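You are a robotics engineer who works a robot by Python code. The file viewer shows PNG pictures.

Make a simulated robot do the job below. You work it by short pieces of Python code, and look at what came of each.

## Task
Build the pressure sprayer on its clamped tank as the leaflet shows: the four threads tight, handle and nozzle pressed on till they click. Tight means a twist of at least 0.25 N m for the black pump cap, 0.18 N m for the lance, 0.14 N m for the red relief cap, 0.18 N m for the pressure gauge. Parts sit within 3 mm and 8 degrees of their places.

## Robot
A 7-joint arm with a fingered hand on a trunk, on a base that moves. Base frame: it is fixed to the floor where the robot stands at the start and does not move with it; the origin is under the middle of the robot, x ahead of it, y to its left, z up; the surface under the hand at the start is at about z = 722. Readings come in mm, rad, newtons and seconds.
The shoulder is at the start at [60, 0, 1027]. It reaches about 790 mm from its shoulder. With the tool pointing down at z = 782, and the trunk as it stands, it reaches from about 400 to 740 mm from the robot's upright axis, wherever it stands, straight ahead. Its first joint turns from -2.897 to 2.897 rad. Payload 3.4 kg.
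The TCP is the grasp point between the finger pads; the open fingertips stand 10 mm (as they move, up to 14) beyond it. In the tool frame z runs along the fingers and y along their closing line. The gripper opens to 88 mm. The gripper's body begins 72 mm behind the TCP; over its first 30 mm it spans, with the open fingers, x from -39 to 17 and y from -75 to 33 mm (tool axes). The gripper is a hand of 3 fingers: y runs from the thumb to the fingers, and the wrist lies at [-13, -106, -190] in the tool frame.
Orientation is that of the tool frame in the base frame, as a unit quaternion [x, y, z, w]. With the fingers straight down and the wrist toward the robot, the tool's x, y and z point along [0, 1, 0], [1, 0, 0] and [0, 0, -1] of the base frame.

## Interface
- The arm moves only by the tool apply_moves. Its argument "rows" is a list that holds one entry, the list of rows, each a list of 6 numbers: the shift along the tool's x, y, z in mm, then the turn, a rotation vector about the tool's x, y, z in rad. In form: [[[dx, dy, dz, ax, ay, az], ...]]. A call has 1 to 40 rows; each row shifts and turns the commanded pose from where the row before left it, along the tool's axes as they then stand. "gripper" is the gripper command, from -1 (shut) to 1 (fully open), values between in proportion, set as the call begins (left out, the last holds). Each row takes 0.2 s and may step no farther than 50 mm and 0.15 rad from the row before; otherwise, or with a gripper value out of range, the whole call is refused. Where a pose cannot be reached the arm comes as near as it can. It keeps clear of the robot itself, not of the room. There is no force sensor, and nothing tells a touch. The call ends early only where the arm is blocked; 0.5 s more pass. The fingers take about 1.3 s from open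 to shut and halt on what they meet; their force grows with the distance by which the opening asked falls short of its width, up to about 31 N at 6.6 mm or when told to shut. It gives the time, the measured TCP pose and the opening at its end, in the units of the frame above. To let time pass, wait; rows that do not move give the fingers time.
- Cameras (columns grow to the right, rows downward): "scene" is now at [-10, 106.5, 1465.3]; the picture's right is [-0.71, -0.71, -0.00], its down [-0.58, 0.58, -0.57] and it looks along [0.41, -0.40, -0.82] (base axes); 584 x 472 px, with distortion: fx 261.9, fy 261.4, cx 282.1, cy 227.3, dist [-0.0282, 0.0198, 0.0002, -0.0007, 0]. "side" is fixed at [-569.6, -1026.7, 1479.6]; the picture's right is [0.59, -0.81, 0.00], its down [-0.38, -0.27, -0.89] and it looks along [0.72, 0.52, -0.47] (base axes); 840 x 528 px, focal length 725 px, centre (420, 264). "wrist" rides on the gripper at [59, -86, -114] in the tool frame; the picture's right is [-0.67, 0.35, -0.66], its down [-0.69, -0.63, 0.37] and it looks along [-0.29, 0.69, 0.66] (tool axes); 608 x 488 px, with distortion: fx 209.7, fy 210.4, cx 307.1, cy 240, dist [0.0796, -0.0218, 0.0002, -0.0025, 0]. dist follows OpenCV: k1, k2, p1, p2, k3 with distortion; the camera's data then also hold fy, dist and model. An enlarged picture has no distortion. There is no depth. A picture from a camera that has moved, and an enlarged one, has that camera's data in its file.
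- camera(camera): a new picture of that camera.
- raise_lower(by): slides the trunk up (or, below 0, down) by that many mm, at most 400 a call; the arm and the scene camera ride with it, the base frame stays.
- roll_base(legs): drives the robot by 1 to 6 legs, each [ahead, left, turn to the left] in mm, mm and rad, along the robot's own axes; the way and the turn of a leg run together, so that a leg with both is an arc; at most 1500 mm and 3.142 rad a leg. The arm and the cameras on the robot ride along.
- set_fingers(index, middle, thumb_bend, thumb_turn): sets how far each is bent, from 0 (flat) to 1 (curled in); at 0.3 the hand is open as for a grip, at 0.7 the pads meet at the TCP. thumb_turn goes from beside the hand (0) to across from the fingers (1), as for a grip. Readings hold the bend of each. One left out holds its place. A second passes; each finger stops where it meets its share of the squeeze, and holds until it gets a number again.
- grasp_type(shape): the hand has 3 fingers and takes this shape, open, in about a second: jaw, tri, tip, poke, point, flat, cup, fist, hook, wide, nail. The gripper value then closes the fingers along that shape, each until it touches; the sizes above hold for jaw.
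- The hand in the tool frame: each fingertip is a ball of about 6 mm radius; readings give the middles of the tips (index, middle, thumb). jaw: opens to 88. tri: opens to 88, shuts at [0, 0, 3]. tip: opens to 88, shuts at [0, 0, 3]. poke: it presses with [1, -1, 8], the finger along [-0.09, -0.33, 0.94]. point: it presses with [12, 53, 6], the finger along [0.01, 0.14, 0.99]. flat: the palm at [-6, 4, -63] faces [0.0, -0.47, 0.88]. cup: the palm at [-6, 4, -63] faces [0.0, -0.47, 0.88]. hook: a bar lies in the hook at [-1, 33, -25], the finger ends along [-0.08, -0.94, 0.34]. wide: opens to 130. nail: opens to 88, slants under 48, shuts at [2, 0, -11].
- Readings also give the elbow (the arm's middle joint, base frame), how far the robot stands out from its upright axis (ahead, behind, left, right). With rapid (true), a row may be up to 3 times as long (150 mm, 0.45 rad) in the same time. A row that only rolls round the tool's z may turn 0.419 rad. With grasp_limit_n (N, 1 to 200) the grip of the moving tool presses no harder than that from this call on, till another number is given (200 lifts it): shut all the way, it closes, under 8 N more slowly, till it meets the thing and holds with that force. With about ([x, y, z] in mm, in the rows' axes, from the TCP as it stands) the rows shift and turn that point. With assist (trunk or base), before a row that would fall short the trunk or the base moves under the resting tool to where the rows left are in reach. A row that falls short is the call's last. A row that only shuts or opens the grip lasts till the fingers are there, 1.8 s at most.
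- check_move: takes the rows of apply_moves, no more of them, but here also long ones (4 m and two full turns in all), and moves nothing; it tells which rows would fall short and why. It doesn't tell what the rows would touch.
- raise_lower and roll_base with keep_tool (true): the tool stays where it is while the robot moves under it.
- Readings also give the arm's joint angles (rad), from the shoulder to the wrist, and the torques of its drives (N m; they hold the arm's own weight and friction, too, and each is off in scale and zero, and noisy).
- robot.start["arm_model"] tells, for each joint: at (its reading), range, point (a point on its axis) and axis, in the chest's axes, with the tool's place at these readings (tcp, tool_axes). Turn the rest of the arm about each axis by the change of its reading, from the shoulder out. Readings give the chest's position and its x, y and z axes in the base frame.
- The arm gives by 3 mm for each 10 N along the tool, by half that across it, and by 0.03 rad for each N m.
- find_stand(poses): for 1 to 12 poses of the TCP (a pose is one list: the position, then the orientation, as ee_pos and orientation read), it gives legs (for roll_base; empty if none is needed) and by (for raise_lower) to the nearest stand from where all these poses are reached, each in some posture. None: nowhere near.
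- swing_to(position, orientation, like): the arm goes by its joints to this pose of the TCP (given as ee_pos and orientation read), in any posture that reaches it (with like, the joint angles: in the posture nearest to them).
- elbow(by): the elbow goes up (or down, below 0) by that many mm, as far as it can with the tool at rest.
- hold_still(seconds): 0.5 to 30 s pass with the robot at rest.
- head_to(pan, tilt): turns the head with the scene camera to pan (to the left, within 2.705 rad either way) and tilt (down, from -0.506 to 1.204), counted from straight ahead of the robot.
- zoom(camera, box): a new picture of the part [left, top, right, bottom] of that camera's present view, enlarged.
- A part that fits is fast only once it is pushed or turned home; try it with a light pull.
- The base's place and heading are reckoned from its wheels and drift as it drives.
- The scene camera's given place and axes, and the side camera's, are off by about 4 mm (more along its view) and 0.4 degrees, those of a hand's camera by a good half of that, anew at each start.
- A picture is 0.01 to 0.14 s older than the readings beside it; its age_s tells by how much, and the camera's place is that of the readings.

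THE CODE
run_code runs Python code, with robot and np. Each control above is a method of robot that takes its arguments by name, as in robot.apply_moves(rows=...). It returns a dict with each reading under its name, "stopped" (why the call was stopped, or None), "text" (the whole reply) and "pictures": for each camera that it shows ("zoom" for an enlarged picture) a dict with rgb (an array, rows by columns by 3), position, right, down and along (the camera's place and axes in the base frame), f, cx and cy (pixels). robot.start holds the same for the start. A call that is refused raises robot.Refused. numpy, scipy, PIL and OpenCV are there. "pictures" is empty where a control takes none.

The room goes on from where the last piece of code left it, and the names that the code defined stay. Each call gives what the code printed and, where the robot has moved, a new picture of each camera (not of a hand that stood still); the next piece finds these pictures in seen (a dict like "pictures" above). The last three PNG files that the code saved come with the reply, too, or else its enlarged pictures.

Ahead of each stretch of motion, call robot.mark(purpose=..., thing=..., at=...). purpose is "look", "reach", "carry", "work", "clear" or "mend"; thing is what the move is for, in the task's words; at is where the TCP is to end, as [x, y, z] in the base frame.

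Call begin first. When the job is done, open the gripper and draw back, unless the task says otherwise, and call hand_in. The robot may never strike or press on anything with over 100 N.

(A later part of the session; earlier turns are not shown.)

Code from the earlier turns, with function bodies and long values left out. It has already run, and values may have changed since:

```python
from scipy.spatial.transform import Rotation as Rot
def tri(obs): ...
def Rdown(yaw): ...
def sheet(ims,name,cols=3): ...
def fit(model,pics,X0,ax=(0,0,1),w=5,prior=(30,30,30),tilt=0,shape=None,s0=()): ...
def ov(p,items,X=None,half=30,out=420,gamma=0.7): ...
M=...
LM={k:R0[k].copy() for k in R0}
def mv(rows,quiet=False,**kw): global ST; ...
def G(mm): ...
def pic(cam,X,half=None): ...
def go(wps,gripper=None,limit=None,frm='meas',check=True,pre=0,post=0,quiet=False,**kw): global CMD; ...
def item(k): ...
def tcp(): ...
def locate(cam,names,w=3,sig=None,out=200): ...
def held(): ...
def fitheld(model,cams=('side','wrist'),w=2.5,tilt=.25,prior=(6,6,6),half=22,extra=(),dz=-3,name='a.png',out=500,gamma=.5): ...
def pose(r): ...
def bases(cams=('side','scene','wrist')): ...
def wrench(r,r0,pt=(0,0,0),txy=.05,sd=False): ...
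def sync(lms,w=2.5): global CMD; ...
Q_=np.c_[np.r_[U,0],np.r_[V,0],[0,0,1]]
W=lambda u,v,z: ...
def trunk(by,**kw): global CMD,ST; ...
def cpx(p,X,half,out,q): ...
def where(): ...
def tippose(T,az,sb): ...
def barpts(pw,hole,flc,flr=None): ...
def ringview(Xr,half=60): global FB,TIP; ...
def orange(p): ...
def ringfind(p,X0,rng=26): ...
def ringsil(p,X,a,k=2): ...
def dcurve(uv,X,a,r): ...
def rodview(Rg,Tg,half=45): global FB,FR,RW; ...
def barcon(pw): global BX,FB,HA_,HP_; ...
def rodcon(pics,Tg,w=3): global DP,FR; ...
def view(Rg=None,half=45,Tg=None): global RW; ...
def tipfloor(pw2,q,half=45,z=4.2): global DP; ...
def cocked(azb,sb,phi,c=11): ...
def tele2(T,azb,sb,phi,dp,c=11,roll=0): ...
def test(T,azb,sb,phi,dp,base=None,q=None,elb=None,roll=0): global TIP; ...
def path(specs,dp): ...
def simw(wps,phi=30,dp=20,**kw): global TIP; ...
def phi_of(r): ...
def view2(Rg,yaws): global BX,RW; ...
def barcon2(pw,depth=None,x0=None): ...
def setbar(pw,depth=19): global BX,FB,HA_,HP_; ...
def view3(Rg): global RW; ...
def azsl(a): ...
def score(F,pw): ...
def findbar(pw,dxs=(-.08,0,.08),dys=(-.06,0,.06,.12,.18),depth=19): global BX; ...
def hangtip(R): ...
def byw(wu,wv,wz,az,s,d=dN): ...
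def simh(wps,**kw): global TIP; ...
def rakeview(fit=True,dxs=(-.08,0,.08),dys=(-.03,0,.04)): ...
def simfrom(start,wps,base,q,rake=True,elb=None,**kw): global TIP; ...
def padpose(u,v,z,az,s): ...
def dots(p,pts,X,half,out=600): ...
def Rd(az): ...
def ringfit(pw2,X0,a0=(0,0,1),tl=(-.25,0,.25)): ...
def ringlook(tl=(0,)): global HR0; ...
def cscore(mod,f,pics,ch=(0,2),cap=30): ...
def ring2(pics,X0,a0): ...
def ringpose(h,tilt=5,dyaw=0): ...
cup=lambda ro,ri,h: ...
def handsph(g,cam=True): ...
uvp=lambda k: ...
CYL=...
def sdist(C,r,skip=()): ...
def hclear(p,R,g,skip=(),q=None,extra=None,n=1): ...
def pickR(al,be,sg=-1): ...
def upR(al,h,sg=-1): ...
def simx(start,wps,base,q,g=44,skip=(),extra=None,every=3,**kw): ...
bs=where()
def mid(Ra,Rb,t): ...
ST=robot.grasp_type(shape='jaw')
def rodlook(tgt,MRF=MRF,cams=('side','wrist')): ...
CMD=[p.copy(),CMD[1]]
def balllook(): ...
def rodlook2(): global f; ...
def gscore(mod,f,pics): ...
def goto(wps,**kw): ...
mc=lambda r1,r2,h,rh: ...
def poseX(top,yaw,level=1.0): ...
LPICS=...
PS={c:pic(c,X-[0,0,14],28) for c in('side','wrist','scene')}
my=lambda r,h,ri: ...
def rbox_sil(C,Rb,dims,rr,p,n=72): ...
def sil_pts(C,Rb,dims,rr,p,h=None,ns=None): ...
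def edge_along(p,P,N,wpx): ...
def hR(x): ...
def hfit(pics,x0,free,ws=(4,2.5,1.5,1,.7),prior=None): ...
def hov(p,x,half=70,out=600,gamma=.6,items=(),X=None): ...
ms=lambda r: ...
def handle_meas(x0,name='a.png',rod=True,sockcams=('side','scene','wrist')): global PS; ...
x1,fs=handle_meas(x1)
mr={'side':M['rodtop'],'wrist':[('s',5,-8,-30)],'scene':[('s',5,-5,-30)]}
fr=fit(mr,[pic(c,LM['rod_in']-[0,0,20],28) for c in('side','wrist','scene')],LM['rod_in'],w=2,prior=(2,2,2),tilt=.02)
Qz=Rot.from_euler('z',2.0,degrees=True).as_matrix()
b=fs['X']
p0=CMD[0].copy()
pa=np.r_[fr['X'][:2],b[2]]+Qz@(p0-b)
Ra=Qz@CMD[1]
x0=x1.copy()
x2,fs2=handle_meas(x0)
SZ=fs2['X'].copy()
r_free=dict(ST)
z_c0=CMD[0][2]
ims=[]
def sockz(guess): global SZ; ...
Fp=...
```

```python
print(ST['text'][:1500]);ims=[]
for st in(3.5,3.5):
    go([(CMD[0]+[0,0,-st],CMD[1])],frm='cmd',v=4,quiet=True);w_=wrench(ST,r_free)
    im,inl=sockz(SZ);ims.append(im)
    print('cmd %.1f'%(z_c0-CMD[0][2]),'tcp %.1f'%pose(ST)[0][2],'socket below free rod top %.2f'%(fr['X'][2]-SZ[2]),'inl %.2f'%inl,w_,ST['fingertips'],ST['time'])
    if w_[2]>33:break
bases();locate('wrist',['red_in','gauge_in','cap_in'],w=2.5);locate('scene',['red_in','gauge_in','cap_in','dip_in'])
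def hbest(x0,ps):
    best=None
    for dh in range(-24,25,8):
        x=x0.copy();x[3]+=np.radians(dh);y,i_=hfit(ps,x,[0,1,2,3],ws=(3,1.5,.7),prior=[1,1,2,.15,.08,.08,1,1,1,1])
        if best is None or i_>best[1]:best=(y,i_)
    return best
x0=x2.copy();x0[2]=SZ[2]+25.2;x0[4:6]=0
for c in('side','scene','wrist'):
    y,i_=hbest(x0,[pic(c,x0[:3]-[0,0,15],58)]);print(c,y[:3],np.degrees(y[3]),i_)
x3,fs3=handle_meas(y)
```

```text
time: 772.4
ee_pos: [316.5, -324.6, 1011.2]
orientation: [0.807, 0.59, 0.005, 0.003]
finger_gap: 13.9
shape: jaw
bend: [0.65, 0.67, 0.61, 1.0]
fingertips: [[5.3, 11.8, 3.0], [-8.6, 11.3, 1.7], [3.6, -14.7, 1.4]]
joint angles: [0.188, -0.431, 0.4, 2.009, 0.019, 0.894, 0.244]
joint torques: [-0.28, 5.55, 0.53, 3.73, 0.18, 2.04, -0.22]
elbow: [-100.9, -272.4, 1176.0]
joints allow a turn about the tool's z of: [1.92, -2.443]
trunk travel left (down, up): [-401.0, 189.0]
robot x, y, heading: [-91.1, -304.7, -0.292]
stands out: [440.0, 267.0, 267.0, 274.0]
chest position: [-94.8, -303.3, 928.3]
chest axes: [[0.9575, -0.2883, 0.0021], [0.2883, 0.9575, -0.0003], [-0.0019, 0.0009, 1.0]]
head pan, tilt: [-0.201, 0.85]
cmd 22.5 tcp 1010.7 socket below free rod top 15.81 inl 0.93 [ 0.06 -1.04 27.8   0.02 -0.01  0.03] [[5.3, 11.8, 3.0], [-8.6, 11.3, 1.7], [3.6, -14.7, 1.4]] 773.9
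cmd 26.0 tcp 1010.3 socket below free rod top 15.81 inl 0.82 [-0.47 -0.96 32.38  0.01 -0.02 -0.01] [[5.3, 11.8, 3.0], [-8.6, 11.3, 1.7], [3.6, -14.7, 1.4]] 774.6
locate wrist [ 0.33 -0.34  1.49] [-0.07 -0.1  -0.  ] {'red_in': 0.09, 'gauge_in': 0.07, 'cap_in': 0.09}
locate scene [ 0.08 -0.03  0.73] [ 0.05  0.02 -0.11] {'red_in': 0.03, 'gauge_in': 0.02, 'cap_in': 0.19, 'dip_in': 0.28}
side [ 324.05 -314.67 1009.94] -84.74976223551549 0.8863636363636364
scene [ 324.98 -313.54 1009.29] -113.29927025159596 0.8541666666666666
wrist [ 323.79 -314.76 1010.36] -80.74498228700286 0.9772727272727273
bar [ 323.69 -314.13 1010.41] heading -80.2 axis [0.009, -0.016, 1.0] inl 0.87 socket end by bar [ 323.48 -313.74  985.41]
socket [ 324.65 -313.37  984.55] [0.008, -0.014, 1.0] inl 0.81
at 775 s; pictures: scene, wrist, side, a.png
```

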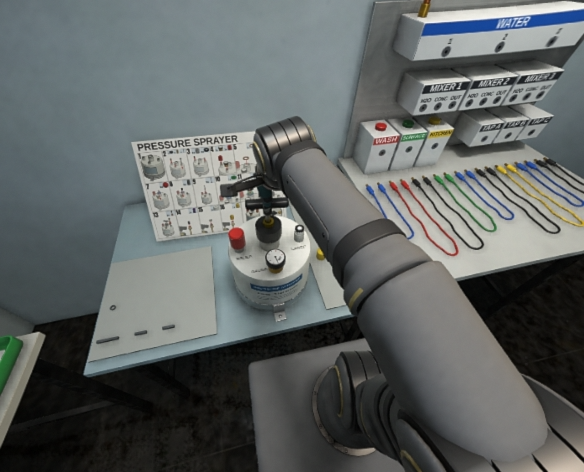

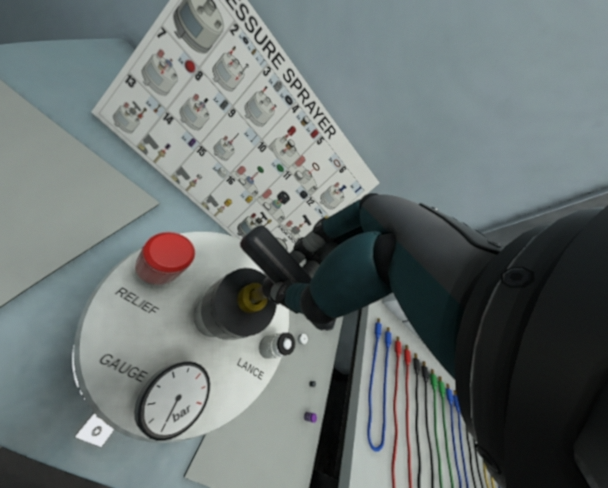

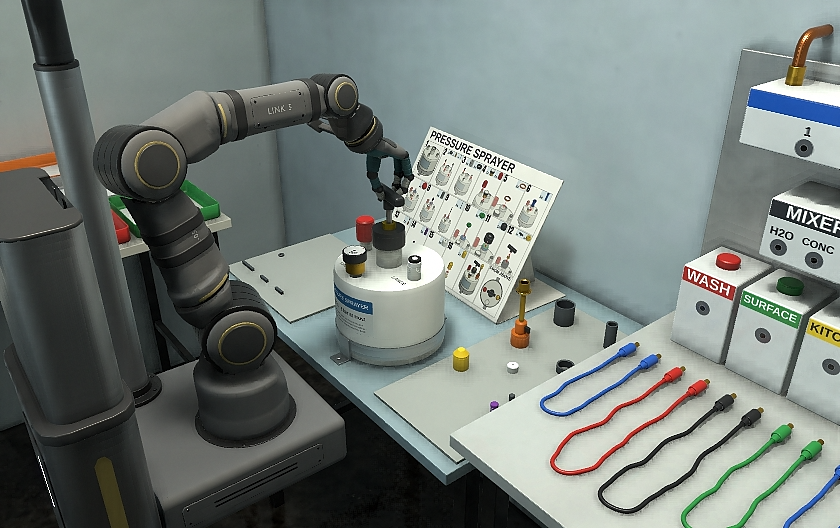

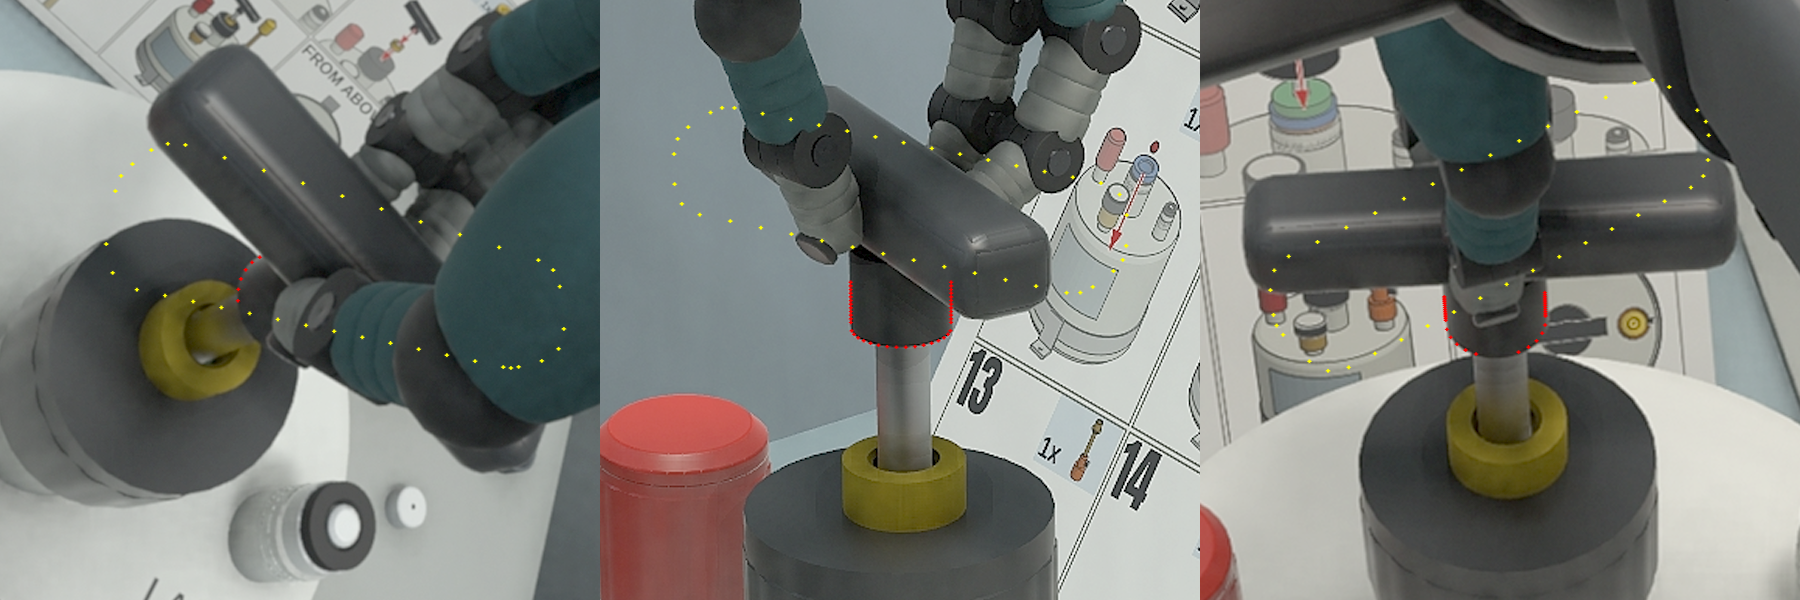

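```python
z_home=z_c0-7.3;p0=CMD[0].copy()
robot.mark(purpose='work',thing='T-handle',at=np.r_[p0[:2],z_home+22].tolist())
go([(np.r_[p0[:2],z_home],CMD[1])],frm='cmd',v=12,quiet=True);print(wrench(ST,r_free))
go([(np.r_[p0[:2],z_home+22],CMD[1])],frm='cmd',v=8,gripper=G(11.5));print(wrench(ST,r_free))
bases();locate('wrist',['red_in','gauge_in','cap_in'],w=2.5);locate('scene',['red_in','gauge_in','cap_in','dip_in'])
x0=x2.copy();x0[2]=1010.3+22;x0[4:6]=0;x0[3]=np.radians(-110)
ps=[pic(c,x0[:3]-[0,0,15],58) for c in('side','scene','wrist')]
y,i_=hfit(ps,x0,[0,1,2,3],ws=(5,3,1.5,.7),prior=[1,1,2,.15,.08,.08,1,1,1,1])
x3,fs3=handle_meas(y)
```

```text
[ 0.85 -0.18 -0.69  0.01 -0.    0.05]
t 777.8 pos [ 326.09 -314.07 1035.  ] yaw -17.9 z-axis [0.003, -0.0, -1.0] gap 12.4 stopped None 
  tips [[5.5, 13.3, 3.3], [-9.9, 12.7, 3.1], [0.0, -16.9, 3.4]] q [0.187, -0.414, 0.393, 1.915, 0.014, 0.979, 0.236] 
  tq [0.2, -1.99, -0.87, -5.57, -0.08, -0.52, 0.11] chest z 926.9
  rows 5 meas-goal [-1.12 -0.8  -1.02] [-0.03 -0.16 -0.1 ] meas-cmd [-1.12 -0.8  -1.02] [-0.03 -0.16 -0.1 ]
[ 0.92 -0.4  -1.47  0.02 -0.01  0.13]
locate wrist [ 0.14 -0.46  0.59] [-0.04 -0.07 -0.07] {'red_in': 0.22, 'gauge_in': 0.02, 'cap_in': 0.1}
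locate scene [ 0.   -0.07  1.06] [ 0.04  0.01 -0.07] {'red_in': 0.1, 'gauge_in': 0.03, 'cap_in': 0.22, 'dip_in': 0.28}
bar [ 324.91 -314.24 1031.54] heading -109.1 axis [0.097, -0.034, 0.995] inl 0.87 socket end by bar [ 322.48 -313.38 1006.67]
socket [ 324.76 -314.29 1006.04] [0.03, 0.001, 1.0] inl 0.89
at 780 s; pictures: scene, wrist, side, a.png
```

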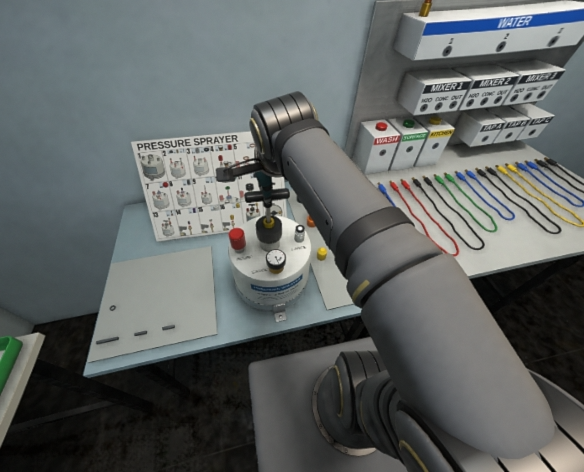

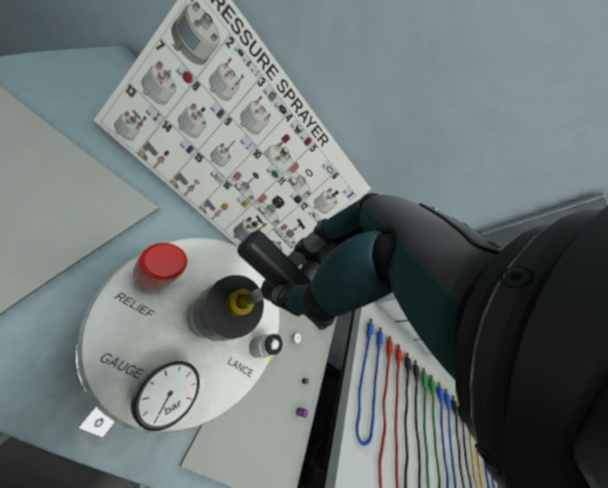

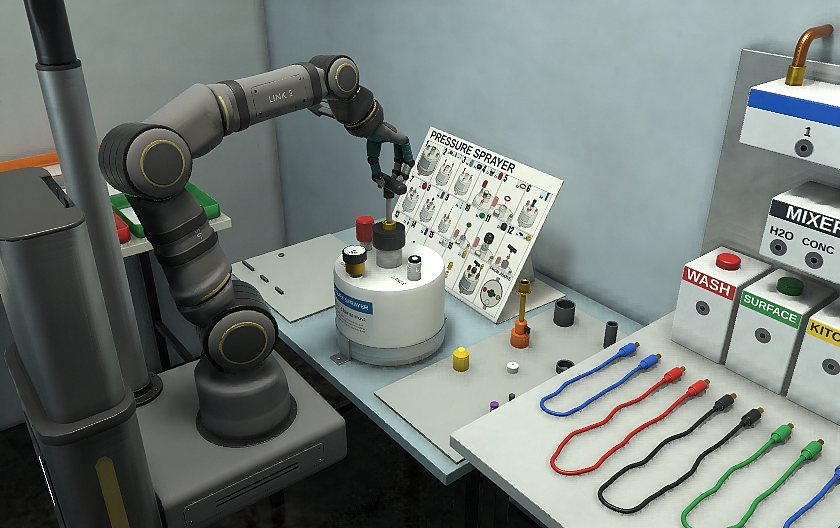

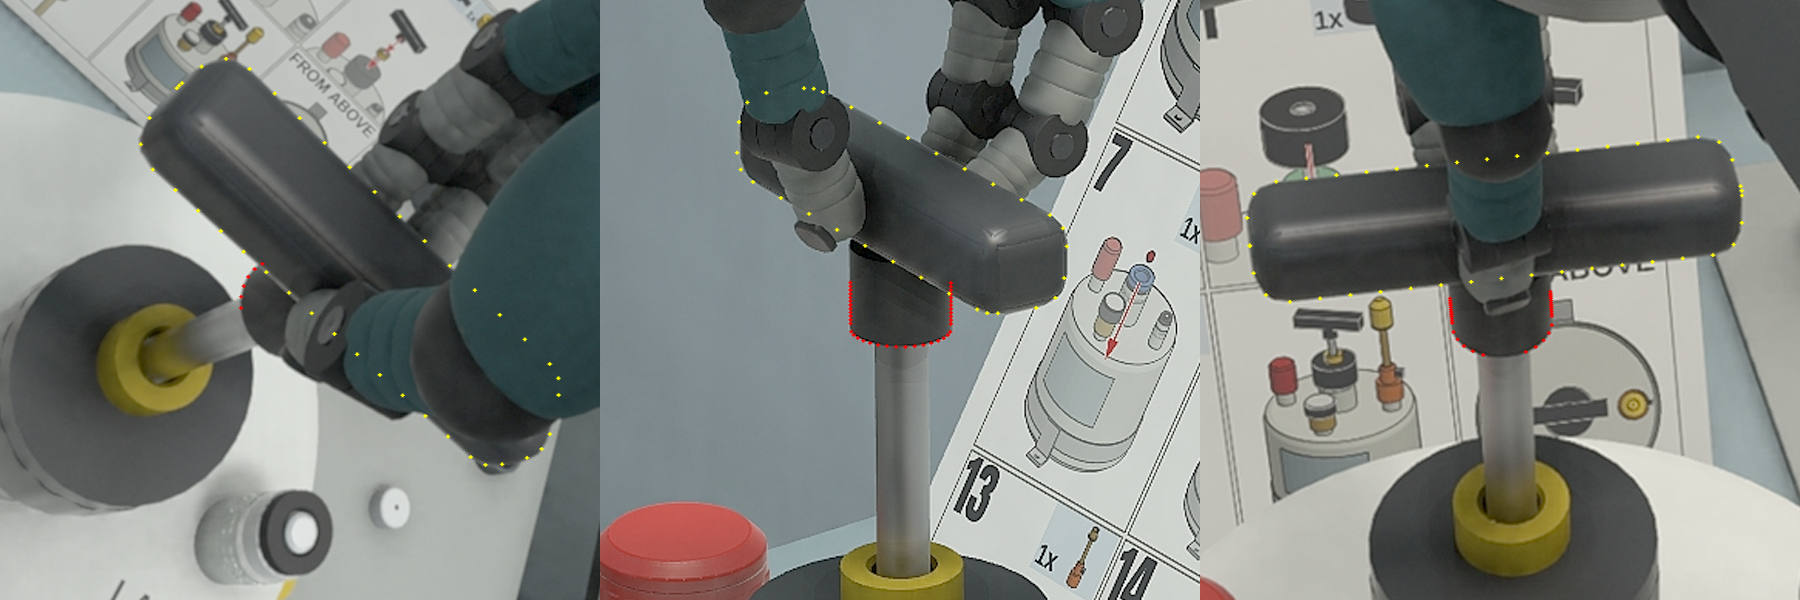

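```python
Qz=Rot.from_euler('z',3.0,degrees=True).as_matrix();c_=np.r_[fr['X'][:2],CMD[0][2]];pa=c_+Qz@(CMD[0]-c_);pa[2]=z_home-.3
robot.mark(purpose='work',thing='T-handle',at=pa.tolist())
go([(pa,Qz@CMD[1])],frm='cmd',v=9,quiet=True);print(wrench(ST,r_free))
robot.mark(purpose='clear',thing='T-handle',at=pa.tolist())
mv([[0.]*6],gripper=G(40))
bases();locate('wrist',['red_in','gauge_in','cap_in'],w=2.5);locate('scene',['red_in','gauge_in','cap_in','dip_in'])
x0=x2.copy();x0[2]=1010.3;x0[4:6]=0;x0[3]=np.radians(-106)
ps=[pic(c,x0[:3]-[0,0,15],58) for c in('side','scene','wrist')]
y,i_=hfit(ps,x0,[0,1,2,3],ws=(5,3,1.5,.7),prior=[1,1,2,.15,.08,.08,1,1,1,1])
x3,fs3=handle_meas(y)
```

```text
[ 1.35 -0.45 -0.38  0.01 -0.01  0.09]
t 783.0 pos [ 325.09 -313.26 1013.  ] yaw -15.1 z-axis [0.004, -0.002, -1.0] gap 39.6 stopped None 
  tips [[5.2, 26.0, 3.3], [-9.2, 25.3, 2.8], [0.6, -27.0, 2.2]] q [0.159, -0.422, 0.367, 1.998, 0.04, 0.901, 0.178] 
  tq [0.12, -2.37, -0.97, -5.14, -0.01, -0.49, 0.07] chest z 926.9
locate wrist [ 0.51 -0.59  1.87] [-0.05 -0.15 -0.04] {'red_in': 0.2, 'gauge_in': 0.02, 'cap_in': 0.11}
locate scene [ 0.03 -0.04  1.06] [ 0.04  0.01 -0.09] {'red_in': 0.11, 'gauge_in': 0.02, 'cap_in': 0.24, 'dip_in': 0.27}
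bar [ 324.14 -314.29 1010.01] heading -106.5 axis [0.057, -0.014, 0.998] inl 0.87 socket end by bar [ 322.71 -313.95  985.05]
socket [ 324.08 -314.16  984.75] [0.015, -0.015, 1.0] inl 0.81
at 783 s; pictures: scene, wrist, side, a.png
```

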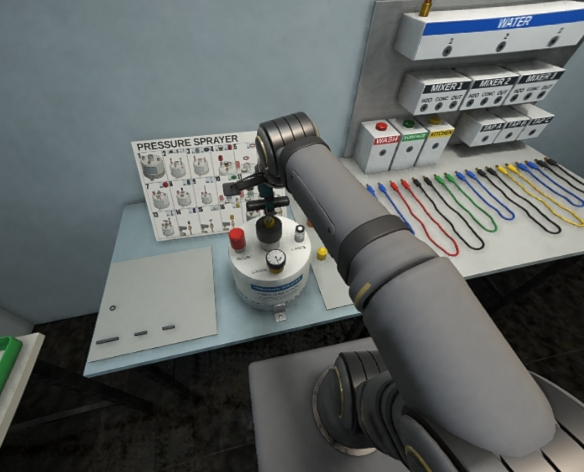

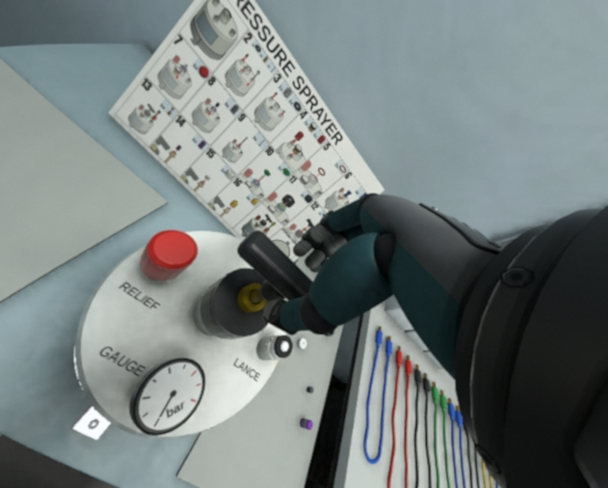

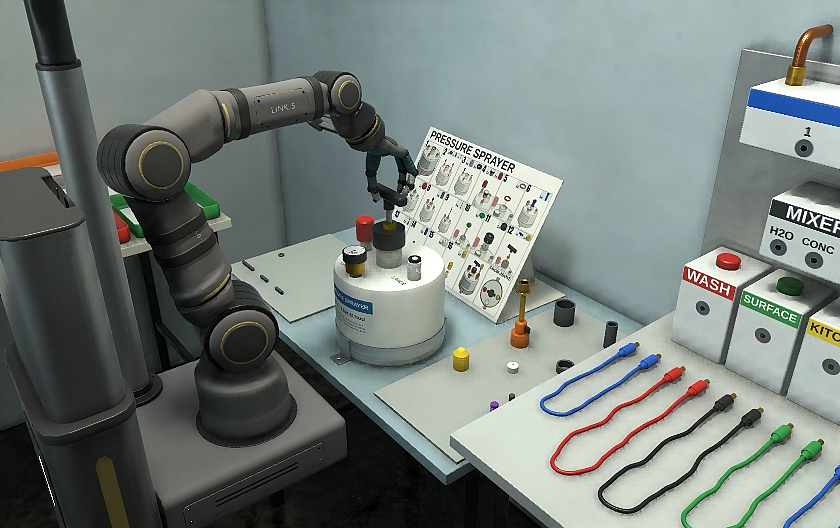

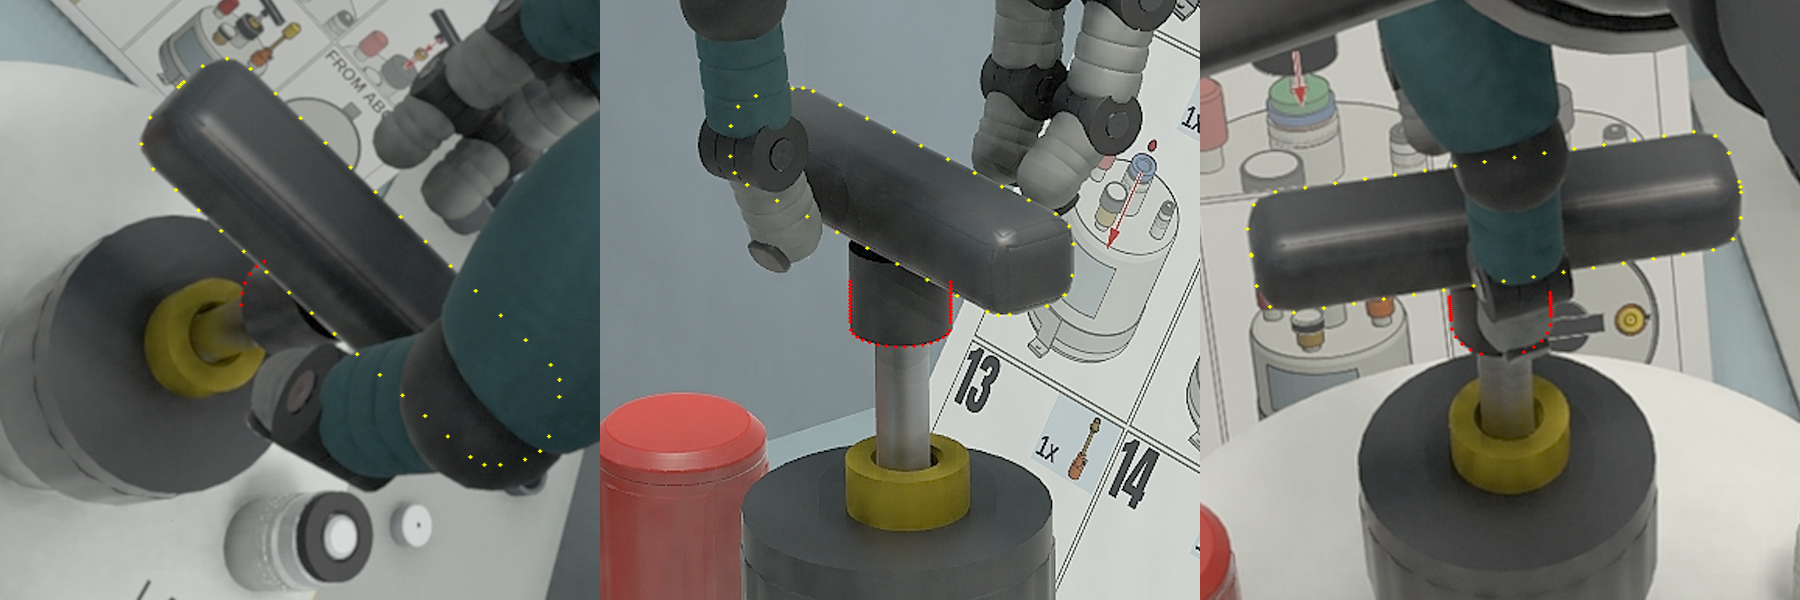

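```python
XH=x3.copy();XH[4:6]=0
CYL.pop('rod');hu=Q_.T@XH[:3]
for i,s_ in enumerate(np.linspace(-34,34,7)):CYL['bar%d'%i]=(hu[0],hu[1]+s_,10,1019)
XL=LM['lance_top']-[0,0,70]
lv=tri([(LPICS[1],cpx(LPICS[1],XL,90,600,(358,342))),(LPICS[2],cpx(LPICS[2],XL,90,600,(346,392)))]);print(lv,lv[0]-LM['lance_top'])
a_=np.arctan2(*(lv[0]-LM['lance_top'])[[1,0]]);x0=np.r_[LM['lance_top'][:2]+15*np.array([np.cos(a_),np.sin(a_)]),lv[0][2],a_,0,0,16,5,12,1.2]
pl=[pic('side',x0[:3],20),pic('scene',x0[:3],20) if False else LPICS[1]]
xl,i_=hfit(pl,x0,[0,1,2,3,6,7,8],ws=(1.5,1,.6),prior=[2,2,2,.1,.1,.1,2,1,2,1]);print(xl[:3]-LM['lance_top'],np.degrees(xl[3]),np.degrees(np.arctan2(*(xl[:3]-LM['lance_top'])[[1,0]])),xl[6:],i_)
sheet([hov(p_,xl,half=25,out=400) for p_ in pl],'a.png')
qn=np.array(ST['joint angles']);p0=CMD[0].copy()
for dzt in(0,70):
  b2=bs+[0,0,0,dzt]
  for yp in(40,60):
    Rp=Rdown(yp);pl_=LM['lance_top']-[0,0,4]-Rp@[-2,0,0];print('trunk',dzt,'yaw',yp)
    o=simx([p0+[0,0,0],CMD[1]],[(p0+[0,0,45],CMD[1]),(W(470,-350,1050),mid(CMD[1],Rp,.6)),(pl_+[0,0,70],Rp),(pl_,Rp)],b2,qn,g=36,skip=('lance',),blend=[12,60,30,0],v=44,w=.14,every=0)
    Rq=Rdown(yp+20);pq=np.r_[LM['lanceport'][:2],1027]
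    o2=simx((pl_,Rp),[(pl_+[0,0,150],Rp),(W(430,-320,1075),Rq),(pq+[0,0,30],Rq),(pq,Rq)],b2,o[-1][2],g=18,skip=('lance',),blend=[60,30,10,0],v=44,w=.14,every=0)
    o3=simx((pq,Rq),[(pq,Rdown(y_)) for y_ in(0,-60,-125,-60,0,60,111)],b2,o2[-1][2],g=18,skip=('lance',),blend=0,v=44,w=.24,every=0)
```

```text
(array([ 435.69, -542.81,  763.43]), [np.float64(0.32855145114399387), np.float64(0.32855145114420237)]) [ -5.52 -20.07 -92.51]
[ -3.11 -14.01 -92.59] -108.76005176244773 -102.53906685080418 [15.01  4.15 12.37  1.2 ] 0.9207920792079208
trunk 0 yaw 40
rows 12 min clear (7, 'tip', 'bar3') max err 0.0 q end [ 0.34  0.64  0.    1.29  0.7   1.15 -1.61] limit margin [2.52 1.05 2.21 0.62 2.17 0.72 1.4 ] min|q6| 0.95
rows 11 min clear (6, 'tip', 'bar0') max err 0.0 q end [ 0.3  -0.05  0.05  1.64  0.65  1.56 -1.6 ] limit margin [2.53 1.41 2.51 0.92 2.18 0.3  1.4 ] min|q6| 1.18
rows 33 min clear (5, 'tip', 'bar0') max err 0.0 q end [ 0.66  0.34  0.73  1.25  0.33  1.99 -2.07] limit margin [1.12 0.52 1.36 0.56 2.19 0.02 0.9 ] min|q6| 0.99
trunk 0 yaw 60
rows 14 min clear (7, 'tip', 'bar3') max err 0.0 q end [ 0.32  0.81 -0.03  1.    0.67  1.45 -1.81] limit margin [2.54 1.05 2.2  0.62 2.19 0.44 1.19] min|q6| 0.95
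rows 11 min clear (7, 'tip', 'bar0') max err 0.0 q end [ 0.26  0.09  0.06  1.49  0.61  1.76 -1.84] limit margin [2.53 1.18 2.51 0.44 2.18 0.06 1.16] min|q6| 1.48
rows 35 min clear (5, 'tip', 'bar0') max err 0.0 q end [ 0.66  0.34  0.73  1.25  0.33  1.99 -2.07] limit margin [1.12 0.53 1.35 0.57 2.19 0.02 0.89] min|q6| 0.99
trunk 70 yaw 40
rows 12 min clear (7, 'tip', 'bar3') max err 0.0 q end [ 0.32  0.73 -0.03  1.36  0.78  1.03 -1.75] limit margin [2.55 1.04 2.18 0.39 2.08 0.87 1.25] min|q6| 0.73
rows 11 min clear (6, 'tip', 'bar0') max err 0.0 q end [ 0.24 -0.04  0.    1.86  0.66  1.38 -1.73] limit margin [2.55 1.35 2.5  0.7  2.09 0.48 1.27] min|q6| 1.05
rows 33 min clear (5, 'tip', 'bar0') max err 0.0 q end [ 0.36  0.27  0.29  1.49  0.4   1.82 -2.28] limit margin [1.19 0.4  1.32 0.34 2.16 0.19 0.72] min|q6| 0.77
trunk 70 yaw 60
rows 14 min clear (7, 'tip', 'bar3') max err 0.0 q end [ 0.29  0.89 -0.08  1.09  0.73  1.33 -1.93] limit margin [2.57 1.04 2.18 0.39 2.13 0.6  1.07] min|q6| 0.73
rows 11 min clear (7, 'tip', 'bar0') max err 0.0 q end [ 0.2   0.09 -0.01  1.71  0.61  1.58 -1.97] limit margin [2.57 1.19 2.48 0.85 2.14 0.26 1.03] min|q6| 1.35
rows 35 min clear (5, 'tip', 'bar0') max err 0.0 q end [ 0.34  0.27  0.27  1.49  0.41  1.82 -2.29] limit margin [1.19 0.42 1.3  0.34 2.17 0.18 0.72] min|q6| 0.77
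at 783 s; pictures: a.png
```

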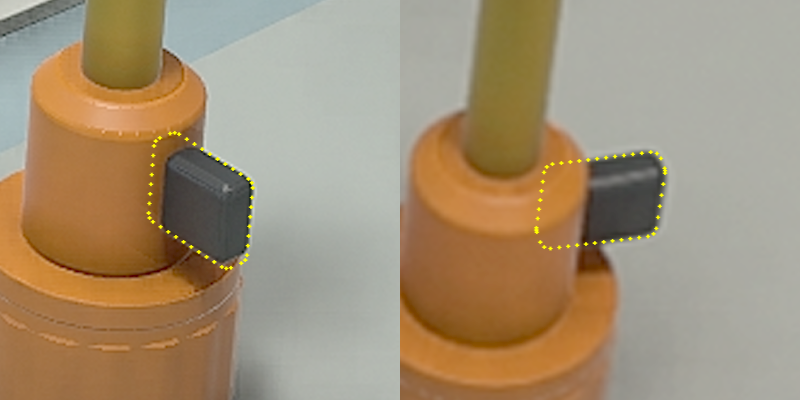

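```python
robot.mark(purpose='clear',thing='T-handle',at=(CMD[0]+[0,0,60]).tolist())
trunk(60);bs=np.array(where());print(bs)
Rp=Rdown(50);pl_=LM['lance_top']-[0,0,4]-Rp@[-2,0,0];p0=CMD[0].copy()
wps=[(W(470,-345,1040),mid(CMD[1],Rp,.6)),(pl_+[0,0,75],Rp),(pl_+[0,0,22],Rp)]
o=simx(CMD,wps,bs,np.array(ST['joint angles']),g=34,blend=[60,30,0],v=44,w=.14)
if min(x[0][0] for x in o)>5:
    robot.mark(purpose='reach',thing='lance',at=(pl_+[0,0,22]).tolist())
    go(wps,frm='cmd',blend=[60,30,0],v=44,w=.14,gripper=G(34))
    L=sync(['lance_top','disc','nozzle'])
    sheet(L+[ov(pic(c,LM['lance_top'],40),[item('lance_top')],LM['lance_top'],45,450,.6) for c in('wrist','side')],'a.png',cols=5)
```

```text
t 784.2 pos [ 325.79 -313.27 1072.6 ] yaw -15.1 z-axis [0.002, -0.003, -1.0] gap 39.6 stopped None 
  tips [[5.2, 26.0, 3.3], [-9.2, 25.3, 2.8], [0.6, -27.0, 2.2]] q [0.178, -0.426, 0.38, 2.002, 0.051, 0.899, 0.171] 
  tq [0.21, -2.74, -0.93, -5.35, 0.0, -0.39, 0.07] chest z 987.0
[  -3.17 -303.96   -2.17  987.  ]
rows 12 min clear (11, 'tip', 'lance') max err 0.0 q end [ 0.31  0.76 -0.05  1.21  0.73  1.23 -1.79] limit margin [2.55 1.05 2.24 0.56 2.13 0.7  1.21] min|q6| 0.87
   [(44, 'tip', 'bar2'), (47, 'tip', 'bar0'), (120, 'fing', 'bar0'), (50, 'tip', 'lance'), (11, 'tip', 'lance')]
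t 787.9 pos [ 438.05 -521.69  873.5 ] yaw 49.8 z-axis [0.0, 0.0, -1.0] gap 35.0 stopped None 
  tips [[4.5, 22.9, 2.6], [-9.4, 23.2, 2.9], [-0.2, -23.2, 1.8]] q [0.253, 0.764, -0.141, 1.21, 0.792, 1.255, -1.813] 
  tq [-0.09, -13.73, -0.22, -4.38, 0.42, 0.07, 0.02] chest z 986.9
  rows 12 meas-goal [-1.63 -0.23 -0.44] [ 0.    0.   -0.19] meas-cmd [-1.62 -0.23 -0.44] [ 0.   -0.   -0.19]
locate wrist [0.37 0.33 0.59] [-0.02 -0.15  0.09] {'lance_top': 0.03, 'disc': 0.11, 'nozzle': 0.15}
sync [-0.58 -0.41 -0.43] [-0.03 -0.17 -0.17] vs reading [ 1.04 -0.18  0.01]
at 788 s; pictures: scene, wrist, side
```

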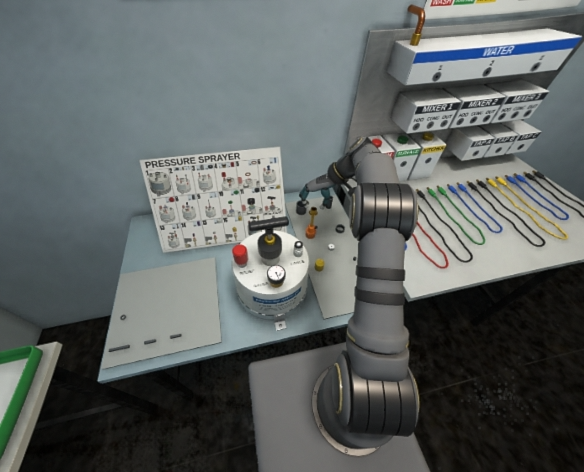

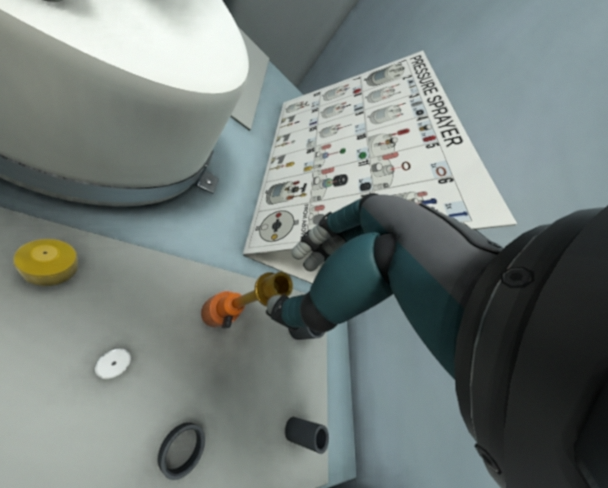

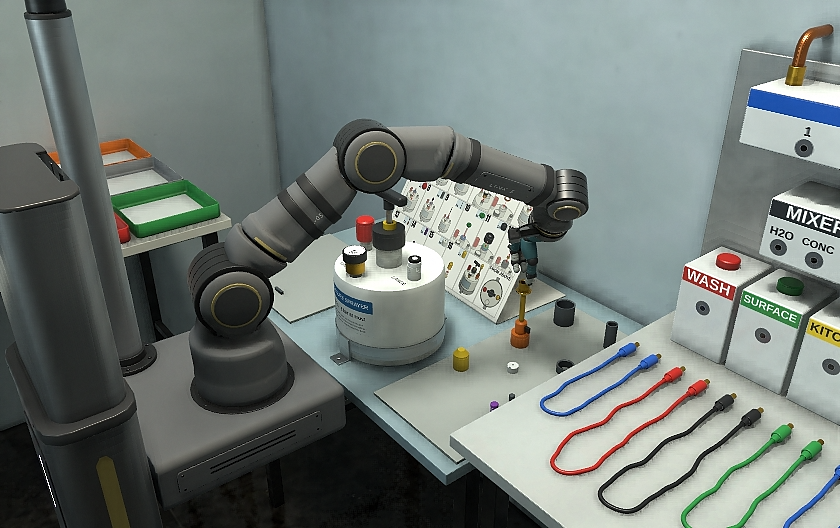

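```python
pl_=LM['lance_top']-[0,0,4.3]-Rp@[-1.8,.3,0]
robot.mark(purpose='reach',thing='lance',at=pl_.tolist())
goto([(pl_,Rp)],v=11,gripper=G(28))
mv([[0.]*6]*3,gripper=G(10.5))
bases();locate('wrist',['disc','nozzle','rhold'],w=2.5);locate('scene',['red_in','gauge_in','cap_in','dip_in','nozzle','disc'])
M['lfull']={'side':[('c',17,-130.1,'n'),('s',17.2,-112,-127),('s',5,-30,-70),('c',13.7,-19,(-70,70)),('c',17,-104.4,(-90,0))],
 'scene':[('c',17,-130.1,'n'),('s',17.2,-112,-127),('s',5,-45,-70)],
 'wrist':[('c',7.2,-1.5,(150,260)),('c',13.7,-19,(-100,-10)),('s',5,-45,-70),('c',17,-130.1,(-80,40))]}
HP_=np.array([-1.8,.3,-4.3]);HA_=np.array([0,0,-1.])
def lance_meas(cams=('side','scene','wrist'),w=3,name='a.png',extra=(),tilt=.1):
    global PS
    X,a=held();PS={c:pic(c,X-a*65,80) for c in cams}
    return fitheld(M['lfull'],cams=cams,w=w,tilt=tilt,prior=(3,3,2),half=82,dz=-70,extra=extra,name=name,out=640,gamma=.7)
f=lance_meas();print(f['X']-LM['lance_top'],f['X']-f['ax']*130-LM['lance_top'])
```

```text
t 789.2 pos [ 438.54 -522.99  851.3 ] yaw 49.8 z-axis [0.0, 0.0, -1.0] gap 27.8 stopped None 
  tips [[5.7, 20.2, 2.7], [-9.2, 19.7, 3.0], [0.1, -20.7, 2.6]] q [0.26, 0.794, -0.131, 1.232, 0.801, 1.215, -1.848] 
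  tq [-0.15, -13.18, -0.16, -4.33, 0.41, 0.08, 0.08] chest z 986.9
  rows 4 meas-goal [-1.09 -1.18 -0.34] [ 0.    0.   -0.19] meas-cmd [-1.09 -1.18 -0.34] [ 0.   -0.   -0.19]
t 791.1 pos [ 438.74 -522.79  851.  ] yaw 49.8 z-axis [0.0, 0.0, -1.0] gap 13.6 stopped None 
  tips [[5.4, 10.7, 1.6], [-9.9, 12.8, 3.0], [0.8, -12.0, 1.9]] q [0.26, 0.794, -0.131, 1.232, 0.801, 1.213, -1.848] 
  tq [0.12, -13.78, -0.18, -4.66, 0.45, 0.2, 0.09] chest z 986.9
locate wrist [ 0.15 -0.35  0.97] [-0.16 -0.06 -0.02] {'disc': 0.1, 'nozzle': 0.02, 'rhold': 0.06}
locate scene [-0.59  0.38  0.42] [-0.01 -0.05 -0.04] {'red_in': 0.09, 'gauge_in': 0.06, 'cap_in': 0.04, 'dip_in': 0.64, 'nozzle': 0.1, 'disc': 0.09}
in hand [-3.66  0.72 -5.82] [-0.02, 0.01, -1.0] inl 0.80
world [ 442.83 -523.58  856.61] [0.02, -0.008, 1.0]
[ 1.62 -0.84  0.67] [  -0.99    0.2  -129.3 ]
at 791 s; pictures: scene, wrist, side, a.png
```

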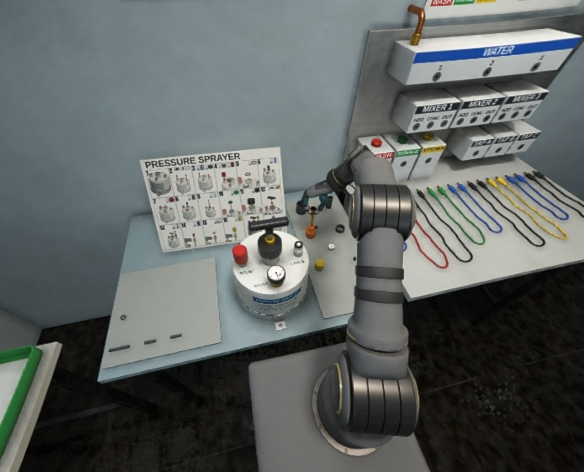

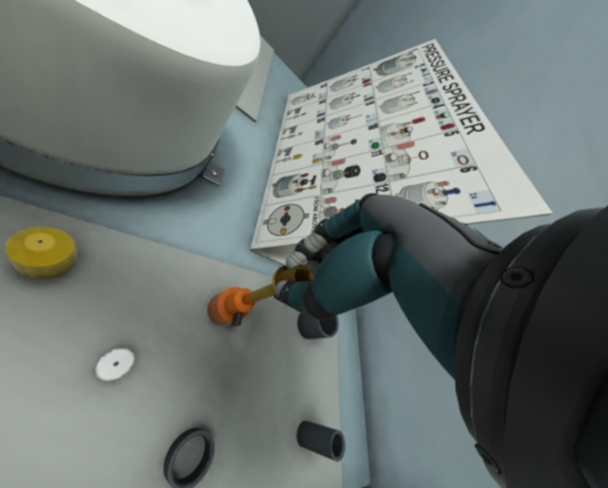

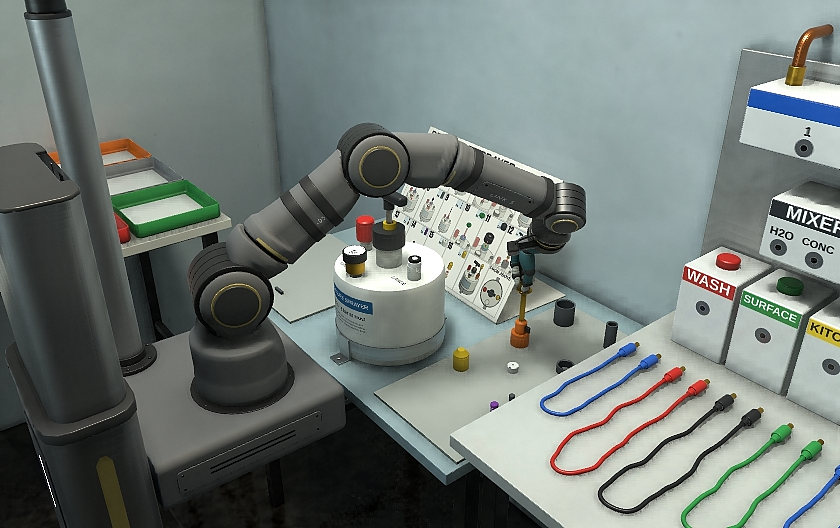

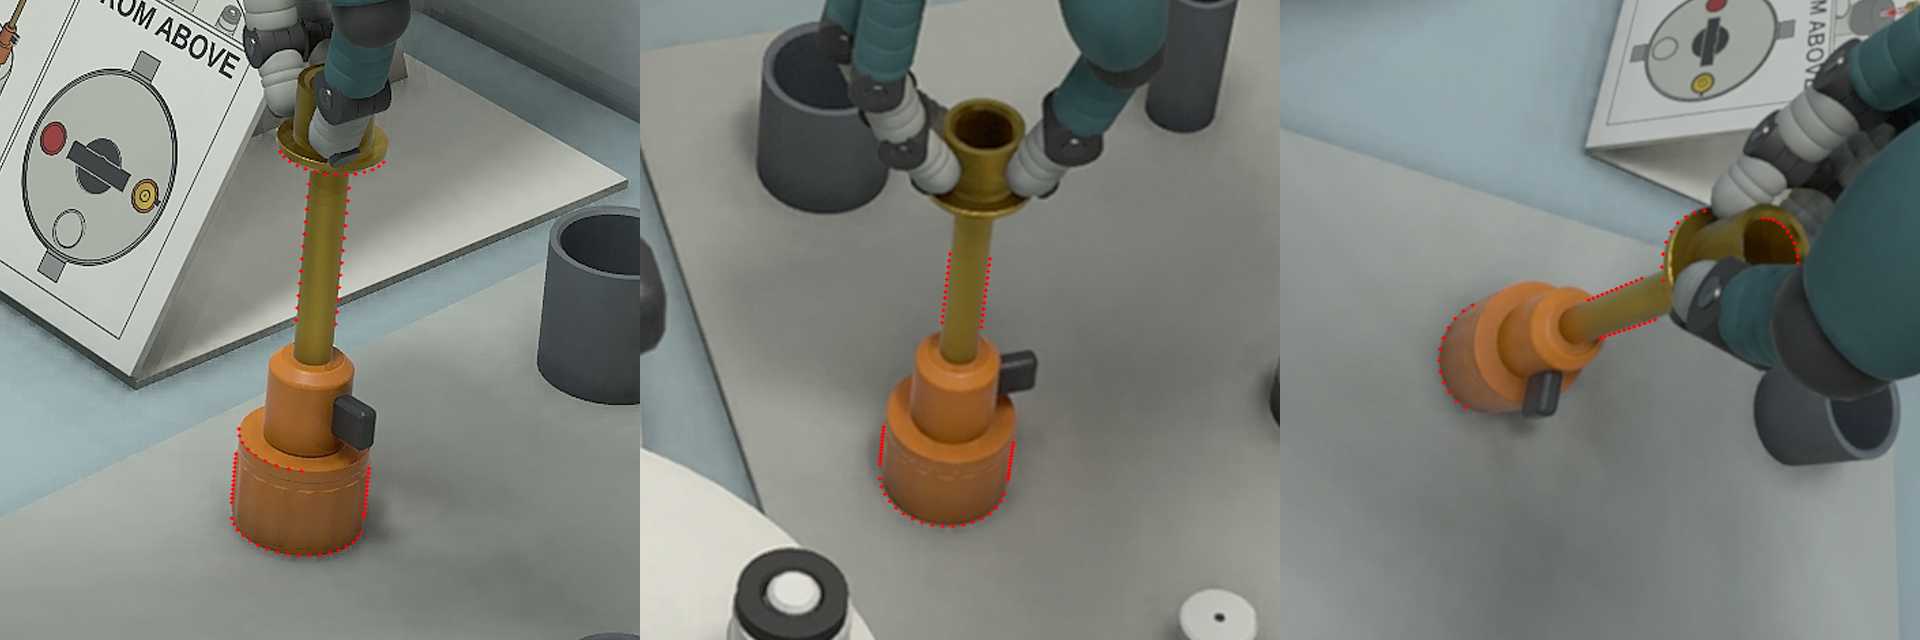

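```python
CYL.pop('lance');CYL.pop('lnut');tgt=LM['lanceport'].copy();HL=130.1
Rq=Rdown(69);ph=np.r_[tgt[:2],929+HL]-Rq@(HP_+[0.8,-.5,0])
ex_=np.array([[-3,0,z_,r_] for z_,r_ in((13,14),(45,6),(70,6),(88,23),(108,18),(118,12))])
wps=[(CMD[0]+[0,0,150],Rp),(W(440,-335,1075),Rq),(ph+[0,0,10],Rq),(ph,Rq)]
kw=dict(blend=[70,40,10,0],v=32,w=.12,acc=.25)
o=simx(CMD,wps,bs,np.array(ST['joint angles']),g=16,skip=('matR','table'),extra=ex_,every=2,**kw)
if min(x[0][0] for x in o)>0:
    robot.mark(purpose='carry',thing='lance',at=ph.tolist())
    go(wps,frm='cmd',**kw)
    L=sync(['gauge_in','nozzle','disc','cap_in']);L+=locate('scene',['red_in','gauge_in','cap_in','nozzle'])
    f=lance_meas(w=5,extra=[item('dip_in')]);print('bottom-port',f['X']-f['ax']*HL-tgt);sheet(L,'b.png',cols=8)
```

```text
rows 15 min clear (3, 'part', 'lport') max err 0.0 q end [ 0.15 -0.01 -0.08  1.7   0.64  1.57 -1.78] limit margin [2.6  1.28 2.41 0.86 2.07 0.32 1.16] min|q6| 1.23
   [(61, 'part', 'disc'), (70, 'part', 'leaflet'), (85, 'part', 'leaflet'), (101, 'part', 'tank'), (73, 'part', 'tank'), (50, 'part', 'lport'), (15, 'part', 'bar0'), (3, 'part', 'lport'), (3, 'part', 'lport')]
t 794.6 pos [ 300.71 -382.03 1053.1 ] yaw 68.7 z-axis [-0.002, 0.0, -1.0] gap 12.4 stopped None 
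  tips [[5.0, 10.6, 2.9], [-8.6, 14.1, 3.0], [-0.4, -12.7, 2.4]] q [0.188, -0.002, -0.045, 1.696, 0.637, 1.569, -1.773] 
  tq [0.06, -7.09, 0.04, -4.56, 0.5, 0.05, 0.03] chest z 986.9
  rows 15 meas-goal [-0.3  -0.26 -0.18] [ 0.02  0.11 -0.29] meas-cmd [-0.3  -0.26 -0.18] [ 0.02  0.11 -0.29]
locate wrist [0.05 0.04 0.32] [-0.05 -0.11  0.04] {'gauge_in': 0.03, 'nozzle': 0.05, 'cap_in': 0.08}
sync [ 0.12  0.04 -0.16] [ 0.08  0.   -0.27] vs reading [0.41 0.29 0.02]
locate scene [-0.31  0.42  0.16] [-0.01 -0.03 -0.02] {'red_in': 0.1, 'gauge_in': 0.17, 'cap_in': 0.0, 'nozzle': 0.03}
in hand [-4.26  0.54 -5.47] [-0.038, 0.01, -0.999] inl 0.77
world [ 305.29 -382.79 1058.59] [0.039, -0.006, 0.999]
bottom-port [-3.59  0.58 23.68]
at 795 s; pictures: scene, wrist, side, a.png, b.png
```

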